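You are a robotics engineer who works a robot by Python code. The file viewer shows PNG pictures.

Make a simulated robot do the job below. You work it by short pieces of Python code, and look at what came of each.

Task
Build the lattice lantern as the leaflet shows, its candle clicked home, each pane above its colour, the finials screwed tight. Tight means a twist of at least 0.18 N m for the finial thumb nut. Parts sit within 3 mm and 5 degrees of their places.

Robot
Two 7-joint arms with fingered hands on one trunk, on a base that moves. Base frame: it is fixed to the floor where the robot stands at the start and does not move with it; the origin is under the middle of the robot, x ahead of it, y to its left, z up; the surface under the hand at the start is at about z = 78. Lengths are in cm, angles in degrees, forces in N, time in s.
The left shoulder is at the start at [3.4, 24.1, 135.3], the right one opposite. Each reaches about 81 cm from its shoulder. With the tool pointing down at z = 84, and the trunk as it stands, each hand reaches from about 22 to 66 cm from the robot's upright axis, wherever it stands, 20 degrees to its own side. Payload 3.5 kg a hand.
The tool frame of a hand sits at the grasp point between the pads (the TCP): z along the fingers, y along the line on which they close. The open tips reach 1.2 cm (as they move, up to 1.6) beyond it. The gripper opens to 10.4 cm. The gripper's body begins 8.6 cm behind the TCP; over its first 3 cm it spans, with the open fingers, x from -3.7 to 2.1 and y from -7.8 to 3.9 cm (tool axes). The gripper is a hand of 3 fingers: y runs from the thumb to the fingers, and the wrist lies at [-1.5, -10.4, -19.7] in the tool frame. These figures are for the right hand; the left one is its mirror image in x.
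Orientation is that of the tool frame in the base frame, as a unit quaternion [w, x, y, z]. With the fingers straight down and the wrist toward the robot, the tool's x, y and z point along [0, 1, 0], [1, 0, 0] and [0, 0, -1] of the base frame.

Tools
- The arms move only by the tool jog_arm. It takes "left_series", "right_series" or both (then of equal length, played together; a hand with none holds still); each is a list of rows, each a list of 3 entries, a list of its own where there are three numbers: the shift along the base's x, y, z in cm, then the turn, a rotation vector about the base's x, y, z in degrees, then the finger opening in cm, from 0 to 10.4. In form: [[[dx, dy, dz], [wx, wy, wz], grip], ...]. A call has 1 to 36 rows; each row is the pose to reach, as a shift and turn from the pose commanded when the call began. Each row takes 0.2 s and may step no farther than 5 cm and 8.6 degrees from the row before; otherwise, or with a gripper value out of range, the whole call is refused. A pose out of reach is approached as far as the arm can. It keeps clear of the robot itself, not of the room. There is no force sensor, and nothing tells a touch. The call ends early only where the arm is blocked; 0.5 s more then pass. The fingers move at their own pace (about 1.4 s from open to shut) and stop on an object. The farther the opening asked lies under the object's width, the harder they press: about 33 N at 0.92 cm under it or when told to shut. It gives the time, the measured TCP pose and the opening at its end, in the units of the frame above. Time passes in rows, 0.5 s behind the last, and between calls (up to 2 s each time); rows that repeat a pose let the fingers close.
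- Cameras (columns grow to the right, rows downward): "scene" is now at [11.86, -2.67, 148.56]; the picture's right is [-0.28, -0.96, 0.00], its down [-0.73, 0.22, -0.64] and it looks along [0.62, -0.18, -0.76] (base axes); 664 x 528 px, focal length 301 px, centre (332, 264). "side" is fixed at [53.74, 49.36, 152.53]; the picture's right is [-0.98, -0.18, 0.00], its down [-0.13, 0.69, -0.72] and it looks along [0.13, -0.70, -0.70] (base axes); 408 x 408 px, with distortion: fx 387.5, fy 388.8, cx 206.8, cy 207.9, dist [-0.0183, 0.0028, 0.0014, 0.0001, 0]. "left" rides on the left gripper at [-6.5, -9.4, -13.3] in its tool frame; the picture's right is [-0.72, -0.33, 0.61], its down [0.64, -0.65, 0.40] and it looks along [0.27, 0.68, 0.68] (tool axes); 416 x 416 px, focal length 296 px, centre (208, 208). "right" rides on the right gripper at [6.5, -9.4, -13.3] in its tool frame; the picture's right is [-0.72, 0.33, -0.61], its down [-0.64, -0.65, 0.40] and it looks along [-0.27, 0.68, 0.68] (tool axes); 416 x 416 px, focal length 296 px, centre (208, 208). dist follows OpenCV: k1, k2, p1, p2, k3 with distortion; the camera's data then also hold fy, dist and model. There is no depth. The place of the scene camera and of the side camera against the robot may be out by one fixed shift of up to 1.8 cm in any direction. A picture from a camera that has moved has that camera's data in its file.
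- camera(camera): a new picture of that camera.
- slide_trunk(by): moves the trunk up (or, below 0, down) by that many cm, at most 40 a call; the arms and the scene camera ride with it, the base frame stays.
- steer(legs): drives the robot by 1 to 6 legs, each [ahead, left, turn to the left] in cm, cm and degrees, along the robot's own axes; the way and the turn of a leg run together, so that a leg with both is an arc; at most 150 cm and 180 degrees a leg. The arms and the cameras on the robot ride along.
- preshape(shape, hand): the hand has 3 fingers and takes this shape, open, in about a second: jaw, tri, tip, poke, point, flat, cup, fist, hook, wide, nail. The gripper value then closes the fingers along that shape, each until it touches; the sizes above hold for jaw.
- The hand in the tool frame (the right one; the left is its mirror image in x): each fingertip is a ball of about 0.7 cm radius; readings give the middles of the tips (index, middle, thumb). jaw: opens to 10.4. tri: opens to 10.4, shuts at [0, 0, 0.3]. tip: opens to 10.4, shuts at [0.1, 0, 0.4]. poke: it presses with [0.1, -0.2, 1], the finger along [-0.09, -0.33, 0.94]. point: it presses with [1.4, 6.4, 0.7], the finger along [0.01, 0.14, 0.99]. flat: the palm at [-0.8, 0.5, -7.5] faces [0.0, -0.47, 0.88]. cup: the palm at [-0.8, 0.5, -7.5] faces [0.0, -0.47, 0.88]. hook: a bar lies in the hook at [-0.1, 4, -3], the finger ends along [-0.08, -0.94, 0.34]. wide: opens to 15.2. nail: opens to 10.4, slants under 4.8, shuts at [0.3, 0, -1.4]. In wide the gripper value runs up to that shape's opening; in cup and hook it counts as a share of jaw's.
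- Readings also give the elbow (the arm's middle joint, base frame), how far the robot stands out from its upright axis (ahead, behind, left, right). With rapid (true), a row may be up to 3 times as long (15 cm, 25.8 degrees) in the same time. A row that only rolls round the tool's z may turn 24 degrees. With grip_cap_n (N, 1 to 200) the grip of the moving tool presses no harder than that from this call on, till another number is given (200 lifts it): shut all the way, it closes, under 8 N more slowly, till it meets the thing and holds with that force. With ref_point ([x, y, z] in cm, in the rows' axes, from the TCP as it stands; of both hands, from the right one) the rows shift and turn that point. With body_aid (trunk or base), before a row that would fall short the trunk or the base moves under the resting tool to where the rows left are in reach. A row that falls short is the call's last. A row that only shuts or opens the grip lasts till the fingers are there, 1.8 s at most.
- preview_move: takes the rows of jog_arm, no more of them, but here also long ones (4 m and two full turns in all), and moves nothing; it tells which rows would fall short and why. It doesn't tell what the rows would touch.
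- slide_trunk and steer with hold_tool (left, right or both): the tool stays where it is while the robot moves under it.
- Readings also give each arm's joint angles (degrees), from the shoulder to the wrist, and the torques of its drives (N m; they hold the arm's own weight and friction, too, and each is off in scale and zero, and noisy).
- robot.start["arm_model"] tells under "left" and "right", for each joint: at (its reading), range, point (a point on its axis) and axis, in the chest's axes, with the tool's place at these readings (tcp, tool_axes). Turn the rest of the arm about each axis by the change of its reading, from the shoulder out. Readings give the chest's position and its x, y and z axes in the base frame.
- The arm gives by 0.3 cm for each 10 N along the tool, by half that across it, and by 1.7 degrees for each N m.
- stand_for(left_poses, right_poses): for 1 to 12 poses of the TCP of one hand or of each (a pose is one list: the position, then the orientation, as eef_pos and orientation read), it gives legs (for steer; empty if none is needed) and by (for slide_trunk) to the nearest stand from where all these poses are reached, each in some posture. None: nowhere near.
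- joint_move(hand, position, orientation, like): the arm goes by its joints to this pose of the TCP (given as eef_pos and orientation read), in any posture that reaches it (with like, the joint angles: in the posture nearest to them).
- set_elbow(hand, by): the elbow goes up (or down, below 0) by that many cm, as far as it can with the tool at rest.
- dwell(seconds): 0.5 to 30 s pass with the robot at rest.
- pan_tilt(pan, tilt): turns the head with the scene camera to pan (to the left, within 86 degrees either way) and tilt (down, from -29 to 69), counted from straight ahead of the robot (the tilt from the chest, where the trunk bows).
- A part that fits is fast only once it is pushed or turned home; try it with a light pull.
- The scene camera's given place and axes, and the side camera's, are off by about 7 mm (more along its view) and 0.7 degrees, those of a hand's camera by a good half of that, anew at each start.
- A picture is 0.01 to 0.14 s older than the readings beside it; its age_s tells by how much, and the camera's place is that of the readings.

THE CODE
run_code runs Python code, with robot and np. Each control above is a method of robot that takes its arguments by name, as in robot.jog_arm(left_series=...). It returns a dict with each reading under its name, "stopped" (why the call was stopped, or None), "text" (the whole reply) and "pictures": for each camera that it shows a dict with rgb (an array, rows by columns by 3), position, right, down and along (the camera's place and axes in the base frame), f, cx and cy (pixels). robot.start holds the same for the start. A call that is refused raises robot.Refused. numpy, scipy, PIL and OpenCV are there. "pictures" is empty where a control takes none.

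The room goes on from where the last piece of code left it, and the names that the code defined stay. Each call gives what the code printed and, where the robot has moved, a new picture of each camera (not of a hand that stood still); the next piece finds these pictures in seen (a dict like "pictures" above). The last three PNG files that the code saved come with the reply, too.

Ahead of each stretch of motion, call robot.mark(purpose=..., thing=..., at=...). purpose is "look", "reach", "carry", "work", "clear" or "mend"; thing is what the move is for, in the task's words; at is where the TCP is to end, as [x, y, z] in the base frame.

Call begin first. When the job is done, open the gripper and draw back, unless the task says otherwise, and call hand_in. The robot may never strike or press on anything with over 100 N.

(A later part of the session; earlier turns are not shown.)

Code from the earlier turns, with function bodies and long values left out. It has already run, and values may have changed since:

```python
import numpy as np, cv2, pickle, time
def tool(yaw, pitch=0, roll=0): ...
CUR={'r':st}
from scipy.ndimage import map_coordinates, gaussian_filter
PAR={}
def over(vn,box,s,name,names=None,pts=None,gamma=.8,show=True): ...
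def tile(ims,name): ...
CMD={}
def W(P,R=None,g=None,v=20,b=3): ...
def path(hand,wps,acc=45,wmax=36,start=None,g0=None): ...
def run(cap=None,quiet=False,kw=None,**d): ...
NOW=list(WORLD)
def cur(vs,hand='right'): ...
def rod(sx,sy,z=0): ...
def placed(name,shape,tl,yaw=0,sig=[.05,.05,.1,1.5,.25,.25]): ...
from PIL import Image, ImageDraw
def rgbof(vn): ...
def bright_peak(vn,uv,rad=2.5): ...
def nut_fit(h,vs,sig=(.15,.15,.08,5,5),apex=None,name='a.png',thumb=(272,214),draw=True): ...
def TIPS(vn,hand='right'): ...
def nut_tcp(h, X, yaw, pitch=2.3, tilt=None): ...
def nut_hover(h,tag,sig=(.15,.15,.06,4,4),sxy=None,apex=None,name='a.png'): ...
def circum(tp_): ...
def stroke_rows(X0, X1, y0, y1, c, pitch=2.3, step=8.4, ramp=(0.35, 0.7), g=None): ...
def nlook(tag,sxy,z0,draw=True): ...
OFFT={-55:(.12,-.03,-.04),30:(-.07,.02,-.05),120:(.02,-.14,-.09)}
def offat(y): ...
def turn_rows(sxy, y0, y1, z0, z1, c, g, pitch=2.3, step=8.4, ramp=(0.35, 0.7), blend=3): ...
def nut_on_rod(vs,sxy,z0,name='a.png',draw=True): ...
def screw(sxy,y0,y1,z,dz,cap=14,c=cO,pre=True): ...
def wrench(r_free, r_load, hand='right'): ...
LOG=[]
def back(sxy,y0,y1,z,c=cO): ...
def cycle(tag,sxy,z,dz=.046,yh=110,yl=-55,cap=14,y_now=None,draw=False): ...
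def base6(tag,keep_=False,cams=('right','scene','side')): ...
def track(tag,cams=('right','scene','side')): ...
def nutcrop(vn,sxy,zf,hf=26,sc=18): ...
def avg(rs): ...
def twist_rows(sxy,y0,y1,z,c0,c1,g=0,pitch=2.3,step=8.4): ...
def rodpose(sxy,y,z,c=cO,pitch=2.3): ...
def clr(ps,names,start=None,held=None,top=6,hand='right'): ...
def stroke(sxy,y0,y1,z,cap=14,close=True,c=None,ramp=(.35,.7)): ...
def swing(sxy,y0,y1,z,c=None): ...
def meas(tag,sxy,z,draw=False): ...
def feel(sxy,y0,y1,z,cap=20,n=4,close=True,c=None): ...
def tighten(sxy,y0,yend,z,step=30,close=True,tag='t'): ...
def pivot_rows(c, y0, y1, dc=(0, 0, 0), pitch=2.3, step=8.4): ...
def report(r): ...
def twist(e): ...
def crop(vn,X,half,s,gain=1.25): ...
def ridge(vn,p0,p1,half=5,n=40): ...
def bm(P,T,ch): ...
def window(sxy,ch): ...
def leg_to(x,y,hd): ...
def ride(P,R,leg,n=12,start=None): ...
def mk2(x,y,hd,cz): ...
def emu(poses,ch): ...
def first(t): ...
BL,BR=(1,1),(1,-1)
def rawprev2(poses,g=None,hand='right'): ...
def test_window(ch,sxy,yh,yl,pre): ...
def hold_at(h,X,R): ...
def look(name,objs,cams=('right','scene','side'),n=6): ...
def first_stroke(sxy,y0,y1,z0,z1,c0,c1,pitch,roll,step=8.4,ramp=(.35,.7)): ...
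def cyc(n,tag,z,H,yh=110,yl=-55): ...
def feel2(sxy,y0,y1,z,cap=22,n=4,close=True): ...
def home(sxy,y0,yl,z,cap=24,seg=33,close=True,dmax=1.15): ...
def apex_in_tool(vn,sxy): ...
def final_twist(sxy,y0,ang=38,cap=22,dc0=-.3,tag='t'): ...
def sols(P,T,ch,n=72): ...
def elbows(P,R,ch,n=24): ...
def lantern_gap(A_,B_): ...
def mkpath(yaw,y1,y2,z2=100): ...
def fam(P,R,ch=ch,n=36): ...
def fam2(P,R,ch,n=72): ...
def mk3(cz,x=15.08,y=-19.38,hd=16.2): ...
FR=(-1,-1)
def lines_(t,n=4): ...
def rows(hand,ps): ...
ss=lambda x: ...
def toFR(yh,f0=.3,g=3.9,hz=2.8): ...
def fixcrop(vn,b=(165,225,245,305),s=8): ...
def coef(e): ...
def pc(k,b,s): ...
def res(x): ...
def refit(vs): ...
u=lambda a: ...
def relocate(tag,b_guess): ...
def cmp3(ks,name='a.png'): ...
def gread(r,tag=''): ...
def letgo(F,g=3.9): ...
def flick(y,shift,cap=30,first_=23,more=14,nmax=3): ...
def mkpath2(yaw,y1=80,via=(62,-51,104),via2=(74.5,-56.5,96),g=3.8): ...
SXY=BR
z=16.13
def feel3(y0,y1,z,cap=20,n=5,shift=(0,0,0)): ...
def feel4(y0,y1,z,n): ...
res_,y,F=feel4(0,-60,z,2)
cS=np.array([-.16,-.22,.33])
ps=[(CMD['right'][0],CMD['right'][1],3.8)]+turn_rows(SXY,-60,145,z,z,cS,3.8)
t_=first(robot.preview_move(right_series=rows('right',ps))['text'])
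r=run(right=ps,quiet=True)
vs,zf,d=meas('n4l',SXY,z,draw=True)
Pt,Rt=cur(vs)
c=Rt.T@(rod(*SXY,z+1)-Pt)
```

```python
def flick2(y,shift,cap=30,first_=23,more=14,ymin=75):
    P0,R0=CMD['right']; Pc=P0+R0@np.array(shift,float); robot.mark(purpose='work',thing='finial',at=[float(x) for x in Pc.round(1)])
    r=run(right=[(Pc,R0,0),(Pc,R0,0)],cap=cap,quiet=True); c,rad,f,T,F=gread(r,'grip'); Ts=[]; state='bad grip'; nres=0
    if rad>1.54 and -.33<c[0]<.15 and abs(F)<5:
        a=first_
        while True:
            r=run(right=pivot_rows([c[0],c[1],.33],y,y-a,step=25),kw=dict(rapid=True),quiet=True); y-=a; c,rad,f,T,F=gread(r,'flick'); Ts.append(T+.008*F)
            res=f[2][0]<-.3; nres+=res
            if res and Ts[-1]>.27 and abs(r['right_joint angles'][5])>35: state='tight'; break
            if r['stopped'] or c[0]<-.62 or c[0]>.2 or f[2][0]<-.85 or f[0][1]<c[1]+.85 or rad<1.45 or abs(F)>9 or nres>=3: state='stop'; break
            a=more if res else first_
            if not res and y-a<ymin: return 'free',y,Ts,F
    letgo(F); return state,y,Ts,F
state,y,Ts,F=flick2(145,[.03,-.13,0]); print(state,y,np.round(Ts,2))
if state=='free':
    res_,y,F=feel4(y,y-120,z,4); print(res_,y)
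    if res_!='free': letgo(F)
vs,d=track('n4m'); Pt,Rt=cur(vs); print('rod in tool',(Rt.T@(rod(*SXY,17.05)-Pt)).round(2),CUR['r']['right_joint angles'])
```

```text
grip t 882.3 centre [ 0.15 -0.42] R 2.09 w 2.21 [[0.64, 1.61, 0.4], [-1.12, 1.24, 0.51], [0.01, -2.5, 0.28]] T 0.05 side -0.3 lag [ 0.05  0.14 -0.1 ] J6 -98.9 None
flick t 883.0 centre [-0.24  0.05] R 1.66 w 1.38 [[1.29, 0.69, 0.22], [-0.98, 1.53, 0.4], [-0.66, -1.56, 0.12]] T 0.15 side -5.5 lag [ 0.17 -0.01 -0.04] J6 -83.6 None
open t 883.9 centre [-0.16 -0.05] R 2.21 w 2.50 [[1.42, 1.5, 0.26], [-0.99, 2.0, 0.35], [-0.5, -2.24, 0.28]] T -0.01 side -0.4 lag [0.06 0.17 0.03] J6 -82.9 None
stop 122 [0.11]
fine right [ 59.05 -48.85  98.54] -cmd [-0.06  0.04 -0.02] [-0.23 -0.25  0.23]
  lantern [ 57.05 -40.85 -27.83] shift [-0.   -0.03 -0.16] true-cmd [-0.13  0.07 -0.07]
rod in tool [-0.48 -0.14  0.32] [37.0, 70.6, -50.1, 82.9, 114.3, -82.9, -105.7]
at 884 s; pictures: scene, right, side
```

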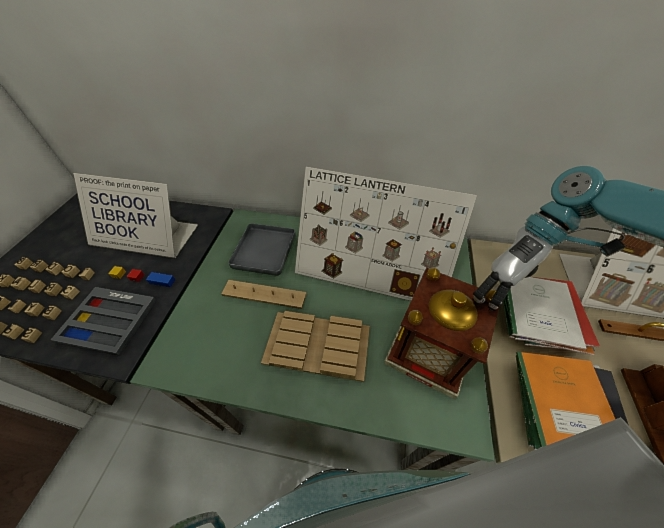

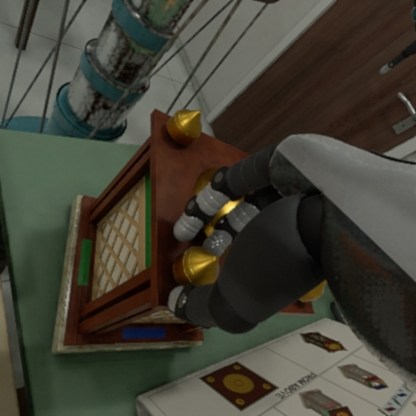

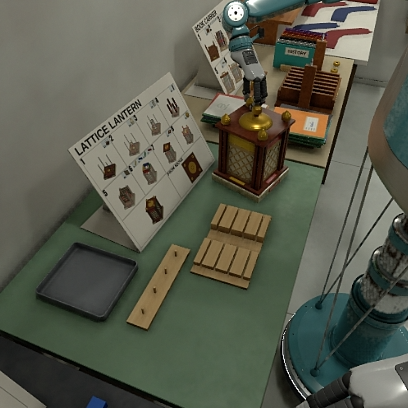

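```python
z=16.2; OFFT.update({145:(-.1,.03,0),120:(-.09,.02,0),125:(-.09,.02,0)})
P0,R0=CMD['right']; ps=[(P0+[0,0,.15],R0,4.0),(P0+[0,0,.2],R0,4.0)]; sv=CMD['right']; CMD['right']=ps[-1][:2]; ps+=turn_rows(SXY,122,145,z,z,np.array([-.14,-.22,.33]),4.0); CMD['right']=sv
ps[-2]=(ps[-2][0],ps[-2][1],3.6); ps[-1]=(ps[-1][0],ps[-1][1],3.3)
t_=first(robot.preview_move(right_series=rows('right',ps))['text']); assert 'every' in t_
robot.mark(purpose='work',thing='finial',at=ps[-1][0].round(1).tolist())
r=run(right=ps,quiet=True); print(r['stopped'],r['right_joint angles'],r['right_width'],r['right_fingertips'],r['right_eef_pos'])
vs,zf,d=meas('n4n',SXY,16.1,draw=True); Pt,Rt=cur(vs); c=Rt.T@(rod(*SXY,17.05)-Pt); print('rod in tool',c.round(2),apex_in_tool(vs[0],SXY)); cmp3(['hBc_right','n4l_right','n4n_right'],'b.png')
```

```text
None [44.5, 62.3, -52.5, 76.5, 105.6, -99.4, -120.4] 3.17 [[0.57, 2.42, 0.47], [-1.16, 2.3, 0.33], [-0.01, -2.36, 0.29]] [59.37, -48.73, 98.72]
fine right [ 59.43 -48.67  98.71] -cmd [0.12 0.03 0.06] [ 0.07  0.02 -0.01]
  lantern [ 57.05 -40.85 -27.83] shift [-0.   -0.01 -0.17] true-cmd [-0.06  0.03 -0.01]
foot over roof 0.168 [94, 0, 20]
rod in tool [-0.11 -0.2   0.47] (array([208. , 255.3]), array([ 0.06, -0.27,  0.46]))
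at 886 s; pictures: scene, right, side, a.png, b.png
```

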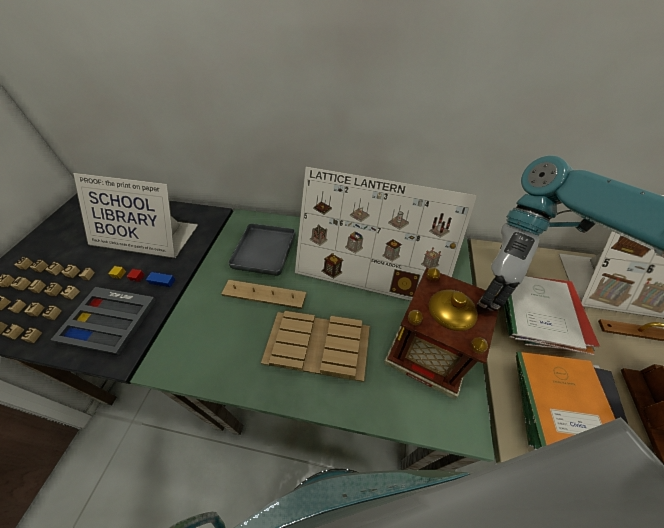

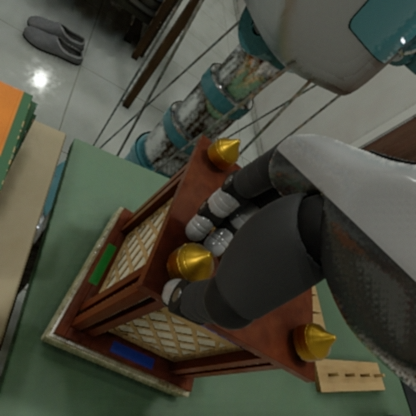

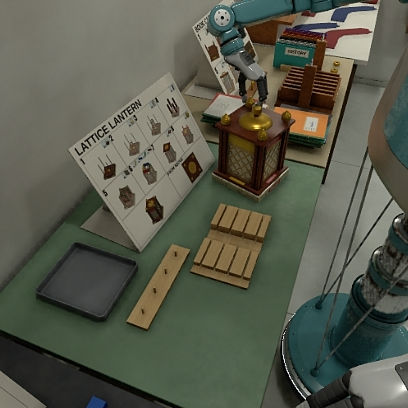

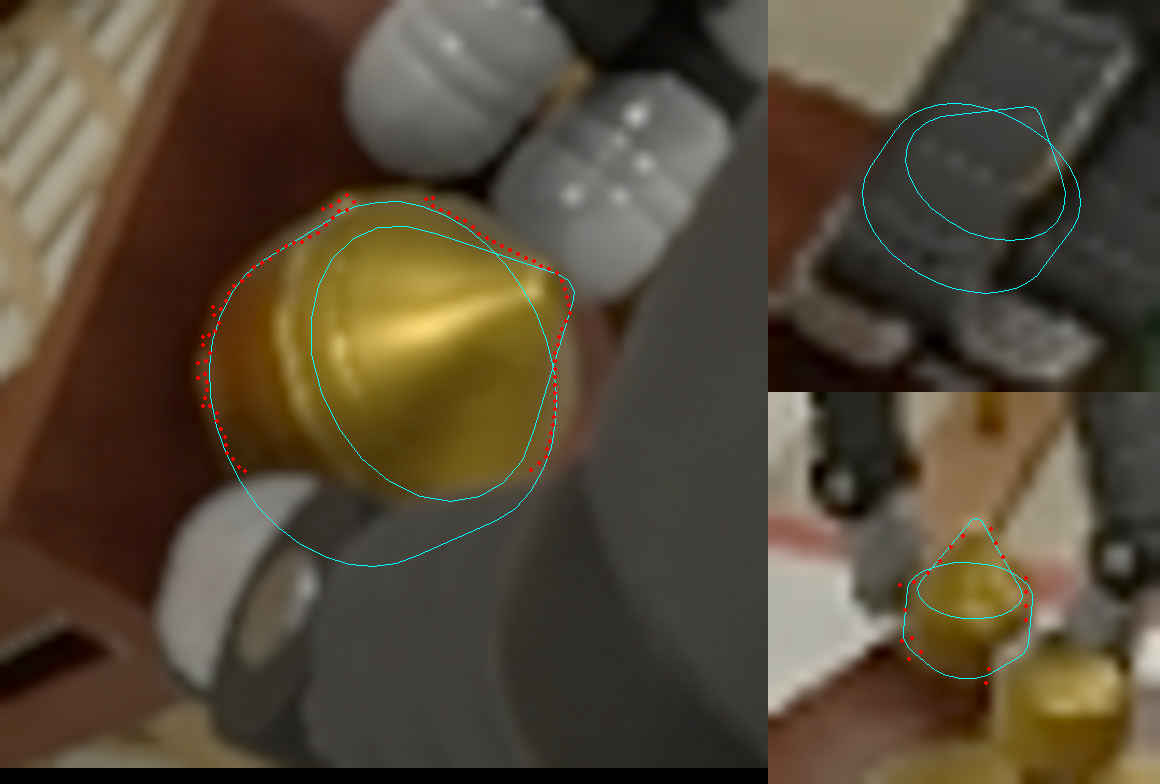

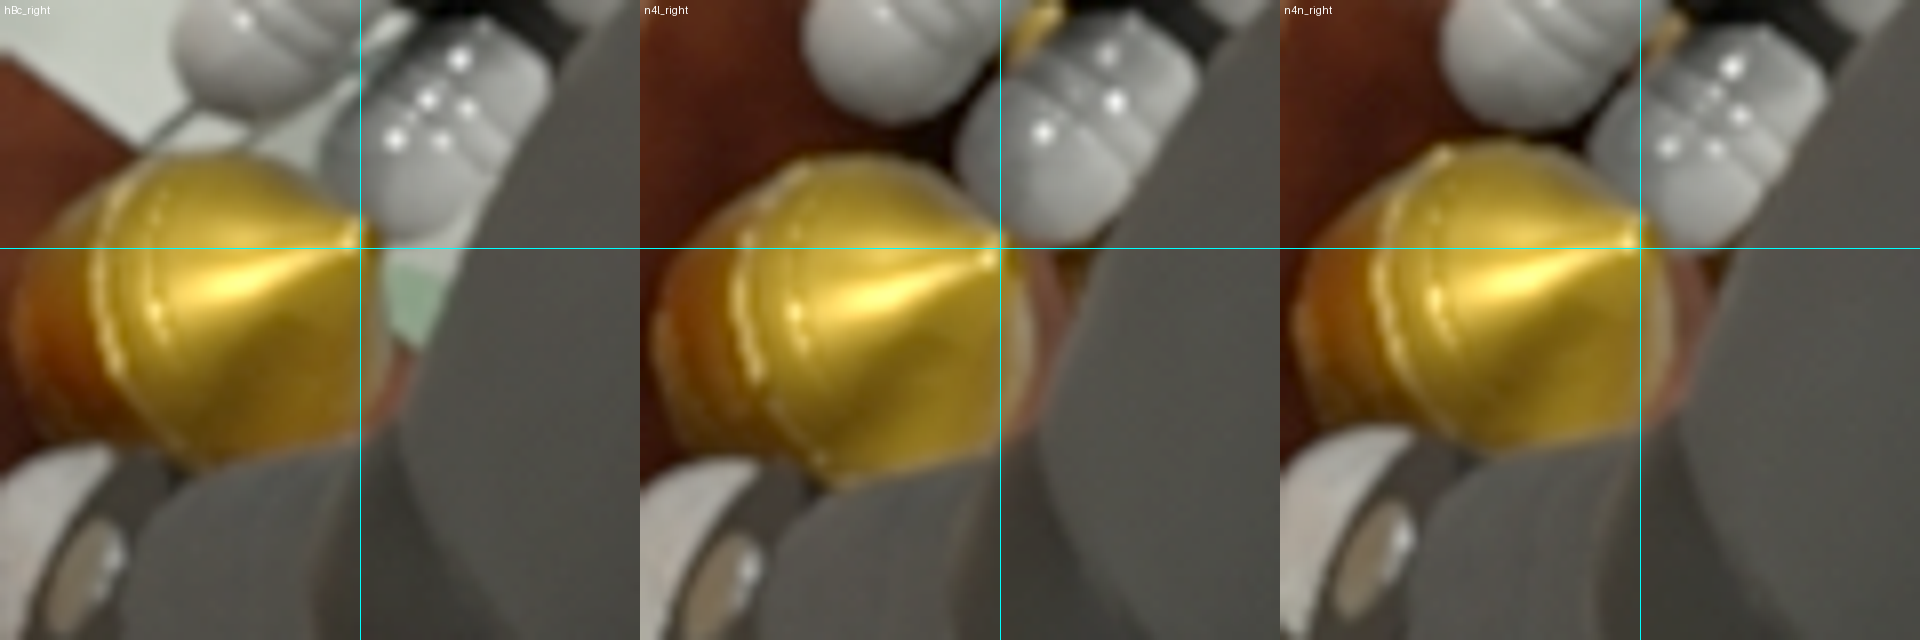

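```python
def flick3(y,shift,cap=30,first_=23,more=14):
    P0,R0=CMD['right']; Pc=P0+R0@np.array(shift,float); robot.mark(purpose='work',thing='finial',at=[float(x) for x in Pc.round(1)])
    r=run(right=[(Pc,R0,0),(Pc,R0,0)],cap=cap,quiet=True); c,rad,f,T,F=gread(r,'grip'); Ts=[]; state='bad grip'
    if rad>1.83: r=run(right=[(Pc,R0,0)],quiet=True); c,rad,f,T,F=gread(r,'grip')
    if 1.54<rad<1.84 and -.33<c[0]<.15 and abs(F)<5:
        a=first_
        for i in range(3):
            r=run(right=pivot_rows([c[0],c[1],.33],y,y-a,step=25),kw=dict(rapid=True),quiet=True); y-=a; c,rad,f,T,F=gread(r,'flick'); Ts.append(T+.008*F); state='stop'
            if Ts[-1]>.27: state='tight'; break
            if r['stopped'] or c[0]<-.62 or c[0]>.2 or f[2][0]<-.88 or f[0][1]<c[1]+.8 or rad<1.45 or abs(F)>9: break
            a=more if f[2][0]<-.3 else first_
    letgo(F); return state,y,Ts,F
state,y,Ts,F=flick3(145,[0,0,.05]); print(state,y,np.round(Ts,2))
vs,d=track('n4o'); Pt,Rt=cur(vs); print('rod in tool',(Rt.T@(rod(*SXY,17.05)-Pt)).round(2),CUR['r']['right_joint angles'])
for e in LOG[-5:]: print(e['time'],e['right_joint torques'],coef(e)[0].round(2))
```

```text
grip t 887.3 centre [-0.21 -0.2 ] R 1.72 w 1.51 [[0.81, 1.18, 0.4], [-1.15, 1.23, 0.24], [-0.03, -1.91, 0.28]] T -0.06 side 0.2 lag [-0.03  0.21 -0.01] J6 -99.1 None
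flick t 888.0 centre [-0.37 -0.17] R 1.61 w 1.09 [[0.75, 0.98, 0.38], [-1.11, 1.26, 0.37], [-0.64, -1.76, 0.23]] T 0.18 side -7.4 lag [0.32 0.12 0.  ] J6 -84.2 None
flick t 888.7 centre [-0.3  -0.25] R 1.62 w 1.00 [[0.75, 0.98, 0.38], [-1.0, 1.21, 0.37], [-0.84, -1.78, 0.21]] T 0.21 side -7.0 lag [ 0.34  0.14 -0.04] J6 -72.7 None
flick t 889.5 centre [-0.31 -0.28] R 1.65 w 0.98 [[0.75, 0.98, 0.38], [-1.0, 1.21, 0.37], [-0.72, -1.88, 0.24]] T 0.39 side -5.3 lag [ 0.14 -0.03 -0.03] J6 -59.1 None
open t 890.4 centre [-0.37 -0.23] R 2.17 w 2.28 [[0.69, 1.66, 0.39], [-1.16, 1.79, 0.39], [-0.67, -2.38, 0.18]] T -0.02 side -0.1 lag [ 0.05  0.12 -0.02] J6 -57.4 None
tight 94 [0.12 0.16 0.35]
fine right [ 59.02 -48.49  98.64] -cmd [ 0.08 -0.06  0.04] [-0.15 -0.24  0.09]
  lantern [ 57.05 -40.85 -27.83] shift [-0.   -0.03 -0.11] true-cmd [-0.01 -0.02  0.03]
rod in tool [-0.51 -0.28  0.46] [24.0, 81.1, -45.8, 94.2, 122.3, -57.4, -87.4]
887.3 [8.9, 7.54, 5.03, 2.02, 0.31, -0.39, -0.2] [0.04 0.2  1.09]
888.0 [9.07, 7.53, 7.28, 2.65, 1.13, 1.4, -0.28] [-0.    0.2   1.08]
888.7 [8.17, 9.19, 7.09, 2.37, 1.02, 1.49, -0.23] [-0.04  0.2   1.09]
889.5 [6.98, 10.15, 6.98, 2.03, 0.97, 1.4, -0.01] [-0.08  0.19  1.12]
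890.4 [5.4, 11.49, 5.28, 1.93, 0.44, -0.07, -0.17] [-0.08  0.19  1.12]
at 891 s; pictures: scene, right, side
```

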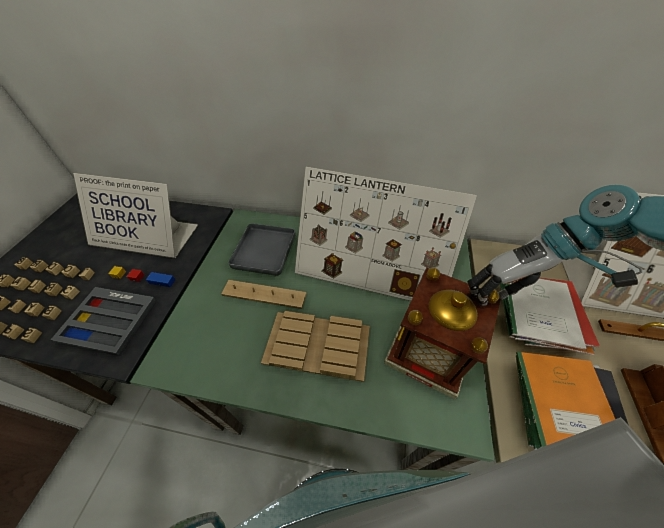

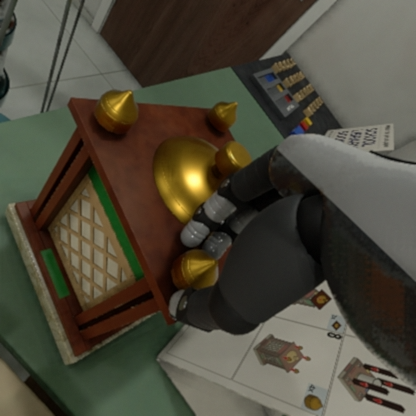

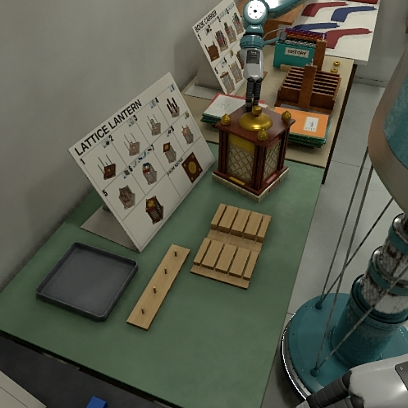

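```python
placed('NCf','nut',[5.79,-5.79,16.04],0); print('NCf' in NOW)
if 'NCf' not in NOW: NOW.append('NCf')
P0,R0=CMD['right']; Pe=np.array([49,-60,113.]); Re=tool(75,2.3)
ps=[(P0+[0,0,.15],R0,4.2)]+path('right',[W(P0+[0,0,6],R0,4.6,v=10,b=2.5),W(Pe,Re,10.4,v=18)],g0=4.2)
t_=first(robot.preview_move(right_series=rows('right',ps))['text']); print(len(ps),t_,[round(float(p[2]),1) for p in ps]); assert 'every' in t_
clr(ps[4:],NOW,start=(ps[3][0],ps[3][1],4.4))
robot.mark(purpose='clear',thing='lantern',at=Pe.tolist())
r=run(right=ps,quiet=True); print(r['stopped'],r['right_eef_pos'],r['right_width'],r['right_elbow'])
vs,d=track('end0')
tile([over(vs[1],(365,245,525,405),6,None,names=NOW),over(vs[2],(180,70,340,230),6,None,names=NOW)],'a.png')
S_=Image.new('RGB',(1920,960)); S_.paste(pc(vs[1],(365,245,525,405),6),(0,0)); S_.paste(pc(vs[2],(180,70,340,230),6),(960,0)); S_.save('b.png')
pc(vs[0],(0,0,416,416),3).save('c.png')
```

```text
True
10 every row is in reach [4.2, 4.3, 4.4, 4.7, 5.6, 6.7, 7.9, 9.1, 10.0, 10.4]
clear: [('NCf', (4.36, 'fing', 1)), ('RF', (4.5, 'fing', 1)), ('base', (6.23, 'fing', 1)), ('Q_BR', (7.79, 'fing', 1)), ('PB', (8.05, 'fing', 1)), ('PR', (8.05, 'fing', 1))]
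None [48.97, -59.79, 112.96] 9.65 [22.35, -70.32, 144.95]
fine right [ 48.94 -59.85 113.09] -cmd [-0.06  0.15  0.09] [-0.2  -0.09  0.27]
  lantern [ 57.05 -40.85 -27.83] shift [ 0.   -0.03 -0.19] true-cmd [-0.15  0.18  0.07]
at 893 s; pictures: scene, right, side, a.png, b.png, c.png
```

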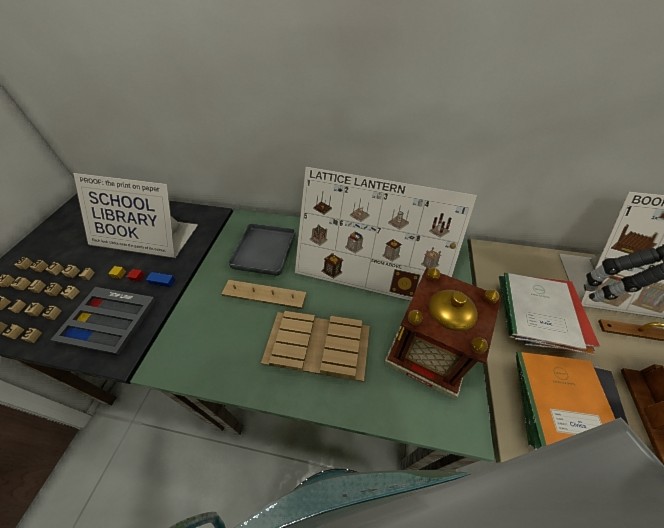

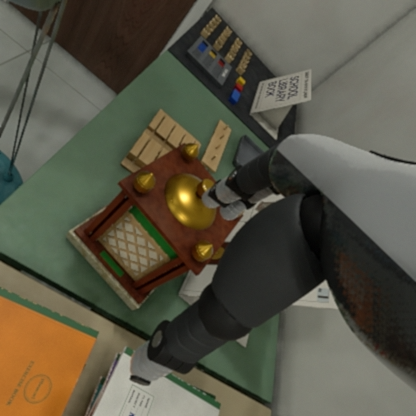

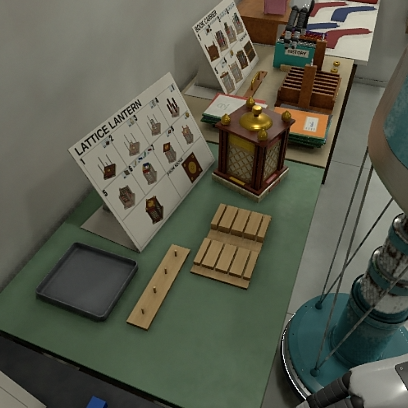

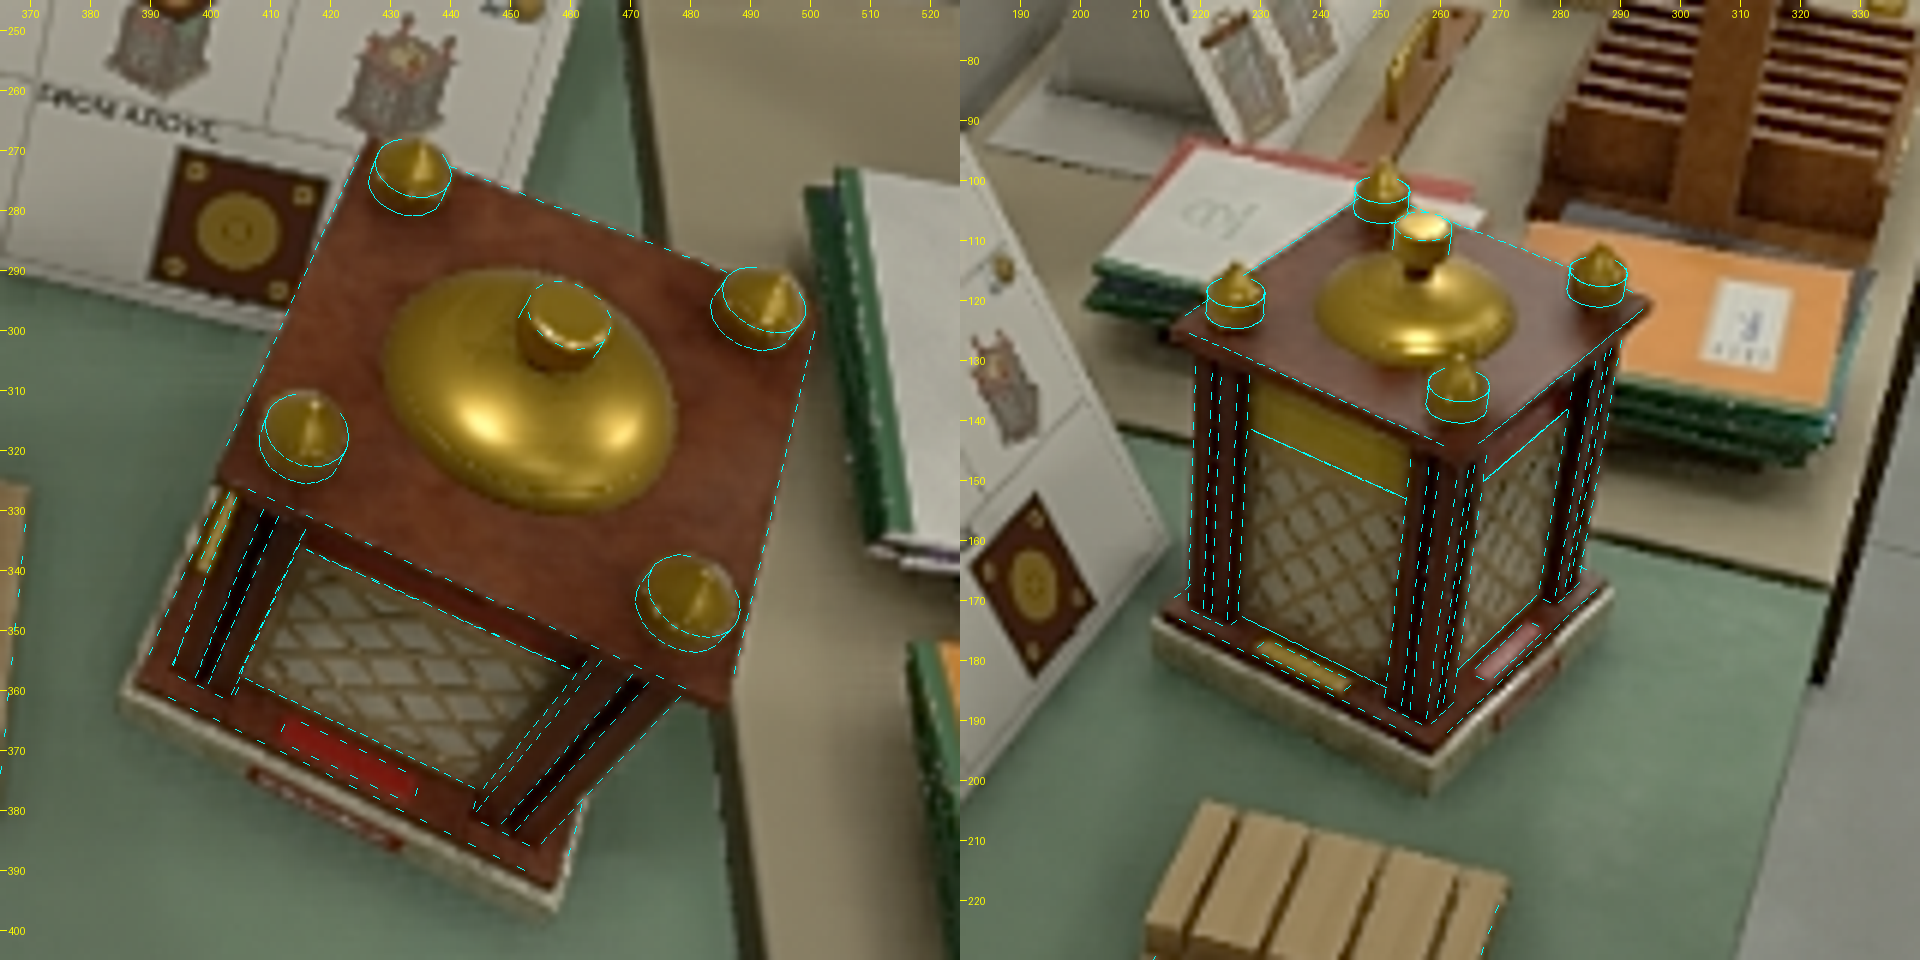

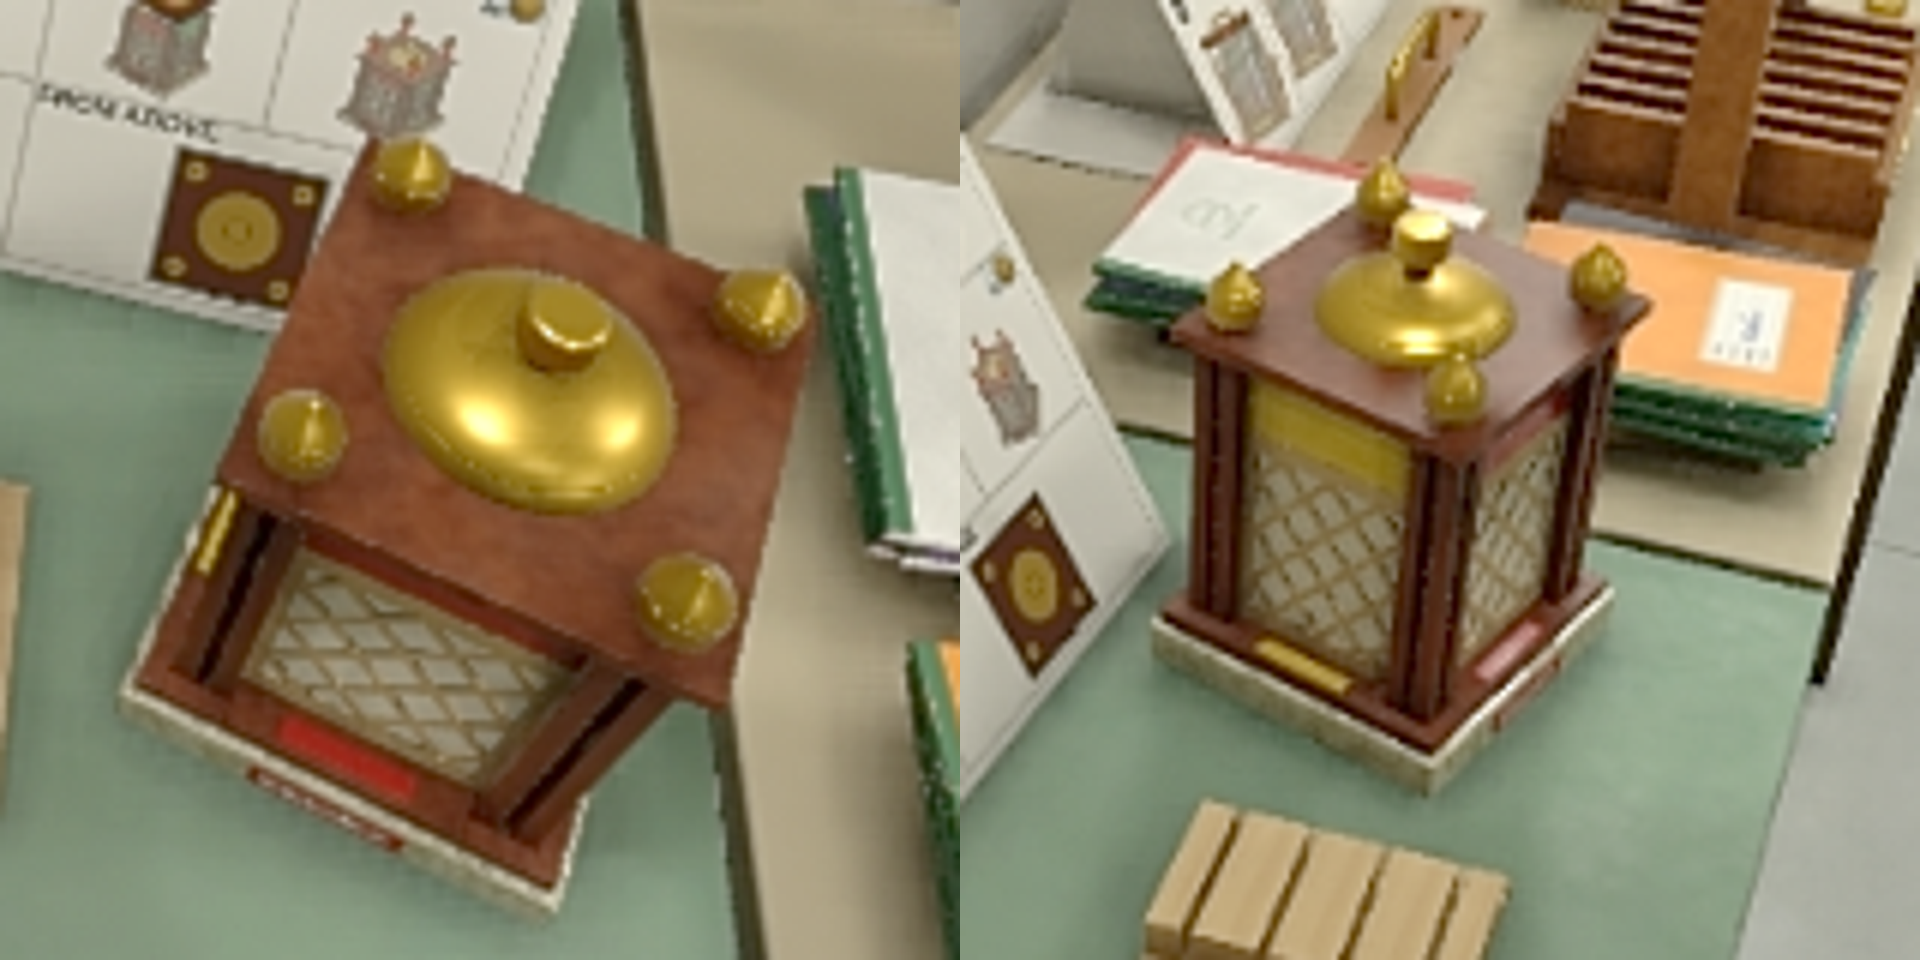

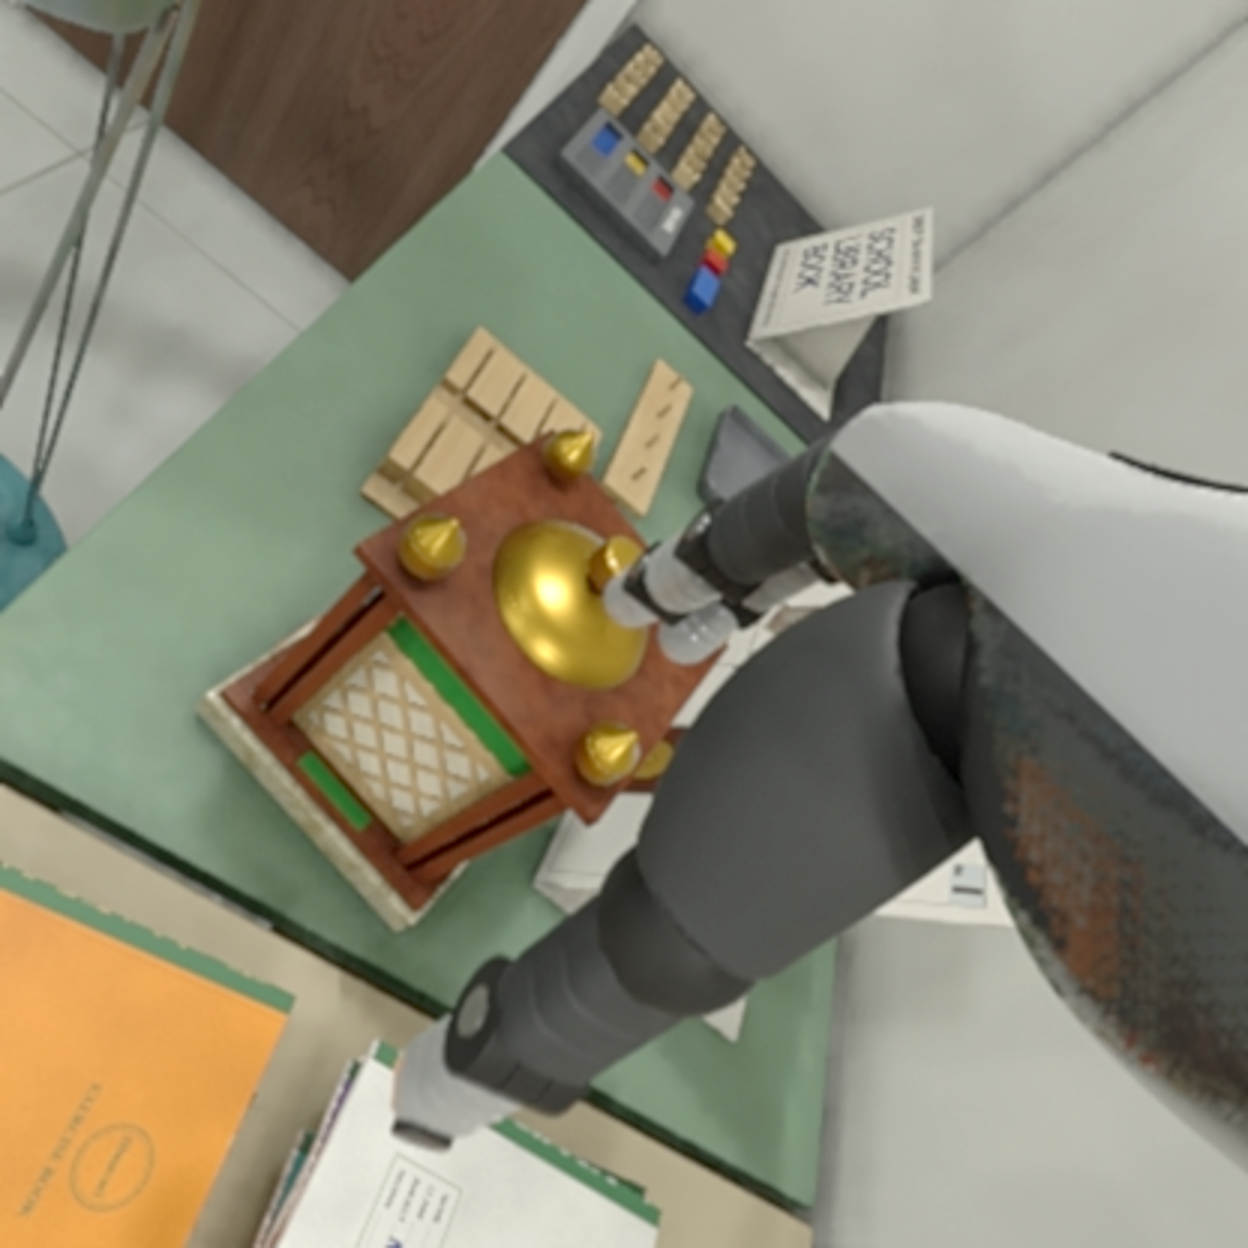

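```python
a0=np.array(robot.start['pictures']['side']['rgb']).astype(float); a1=rgbof('end0_side').astype(float)
a1n=a1*(a0.mean((0,1))/a1.mean((0,1))); df=np.clip(np.abs(gaussian_filter(a0-a1n,(1,1,0))).max(2)*4,0,255)
S_=Image.new('RGB',(3*680,680))
for i,im in enumerate((a0,a1,np.dstack([df]*3))): S_.paste(Image.fromarray(im.astype(np.uint8)).resize((680,680),Image.BICUBIC),(680*i,0))
S_.save('a.png'); print('lantern from start: %.1f cm, %.1f deg'%(np.linalg.norm(PAR['base'][:2]-[56.95,-39.61]),PAR['base'][3]+13.0))
for nm_,s_ in (('A',(-1,1)),('B',FR),('C',BR),('D',BL)): print(nm_,end=' '); nut_on_rod(['end0_scene','end0_side'],s_,16.05,draw=False)
```

```text
lantern from start: 1.2 cm, -14.8 deg
A foot over roof -0.093 [29, 21]
B foot over roof -0.017 [29, 21]
C foot over roof -0.049 [40, 14]
D foot over roof 0.027 [33, 25]
at 893 s; pictures: none, as the robot has not moved
```

View a.png

```text
The path a.png is not an absolute path, it should start with `/`. Maybe you meant /a.png?
```

```python
import os
S_.save('cmp_end.png'); print(os.path.abspath('cmp_end.png'))
```

```text
/workdir/runs/start0/cmp_end.png
at 893 s; pictures: none, as the robot has not moved
```

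View /workdir/runs/start0/cmp_end.png

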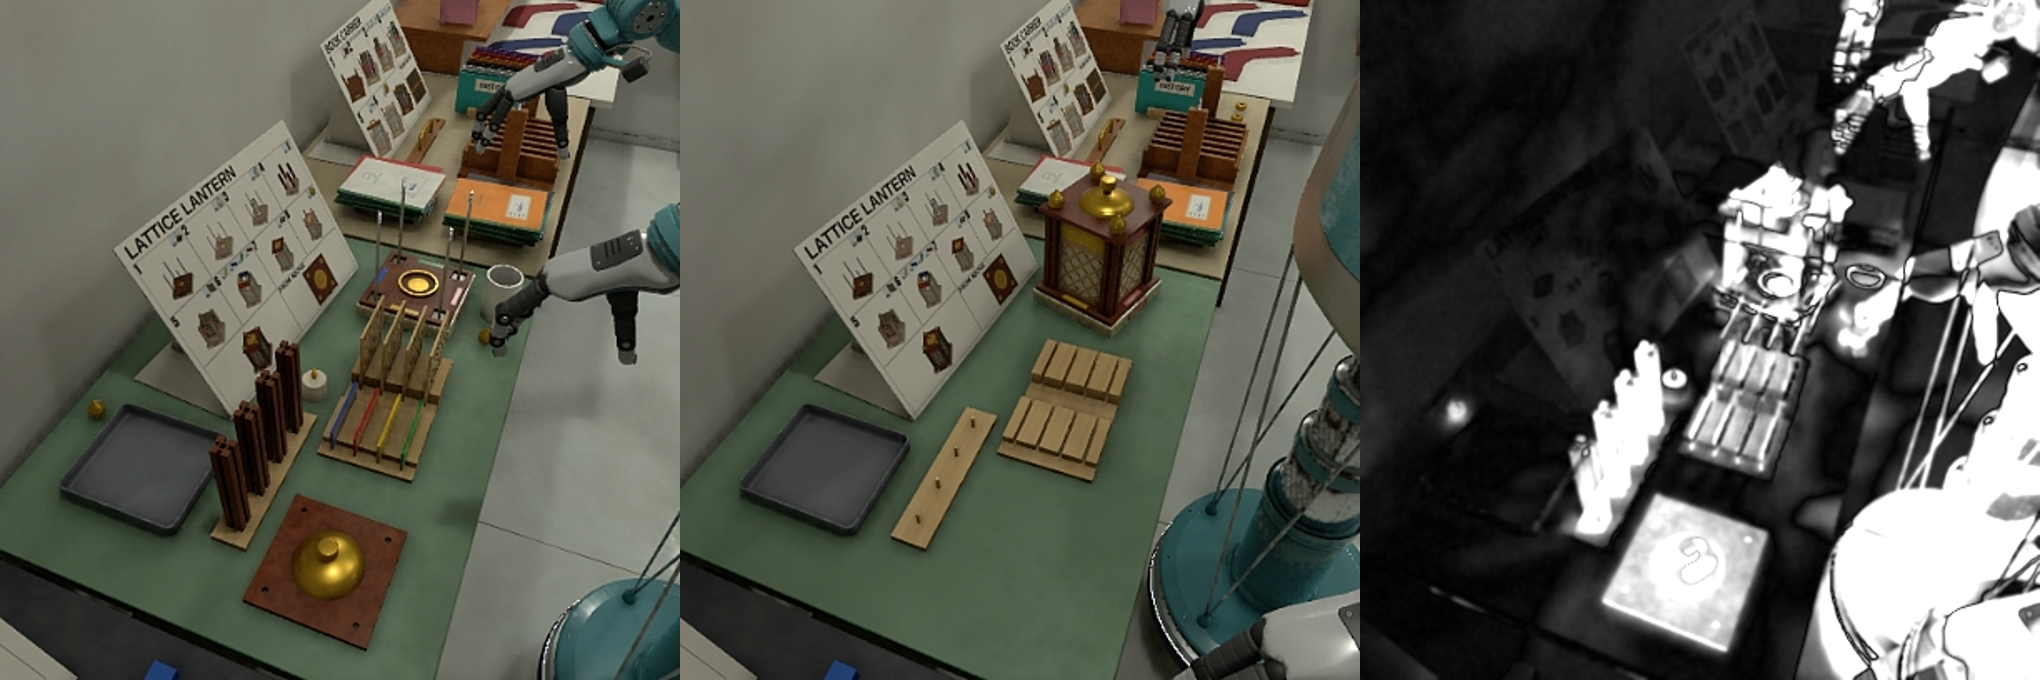

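Request:
hand_in()

```text
Handed in.
```

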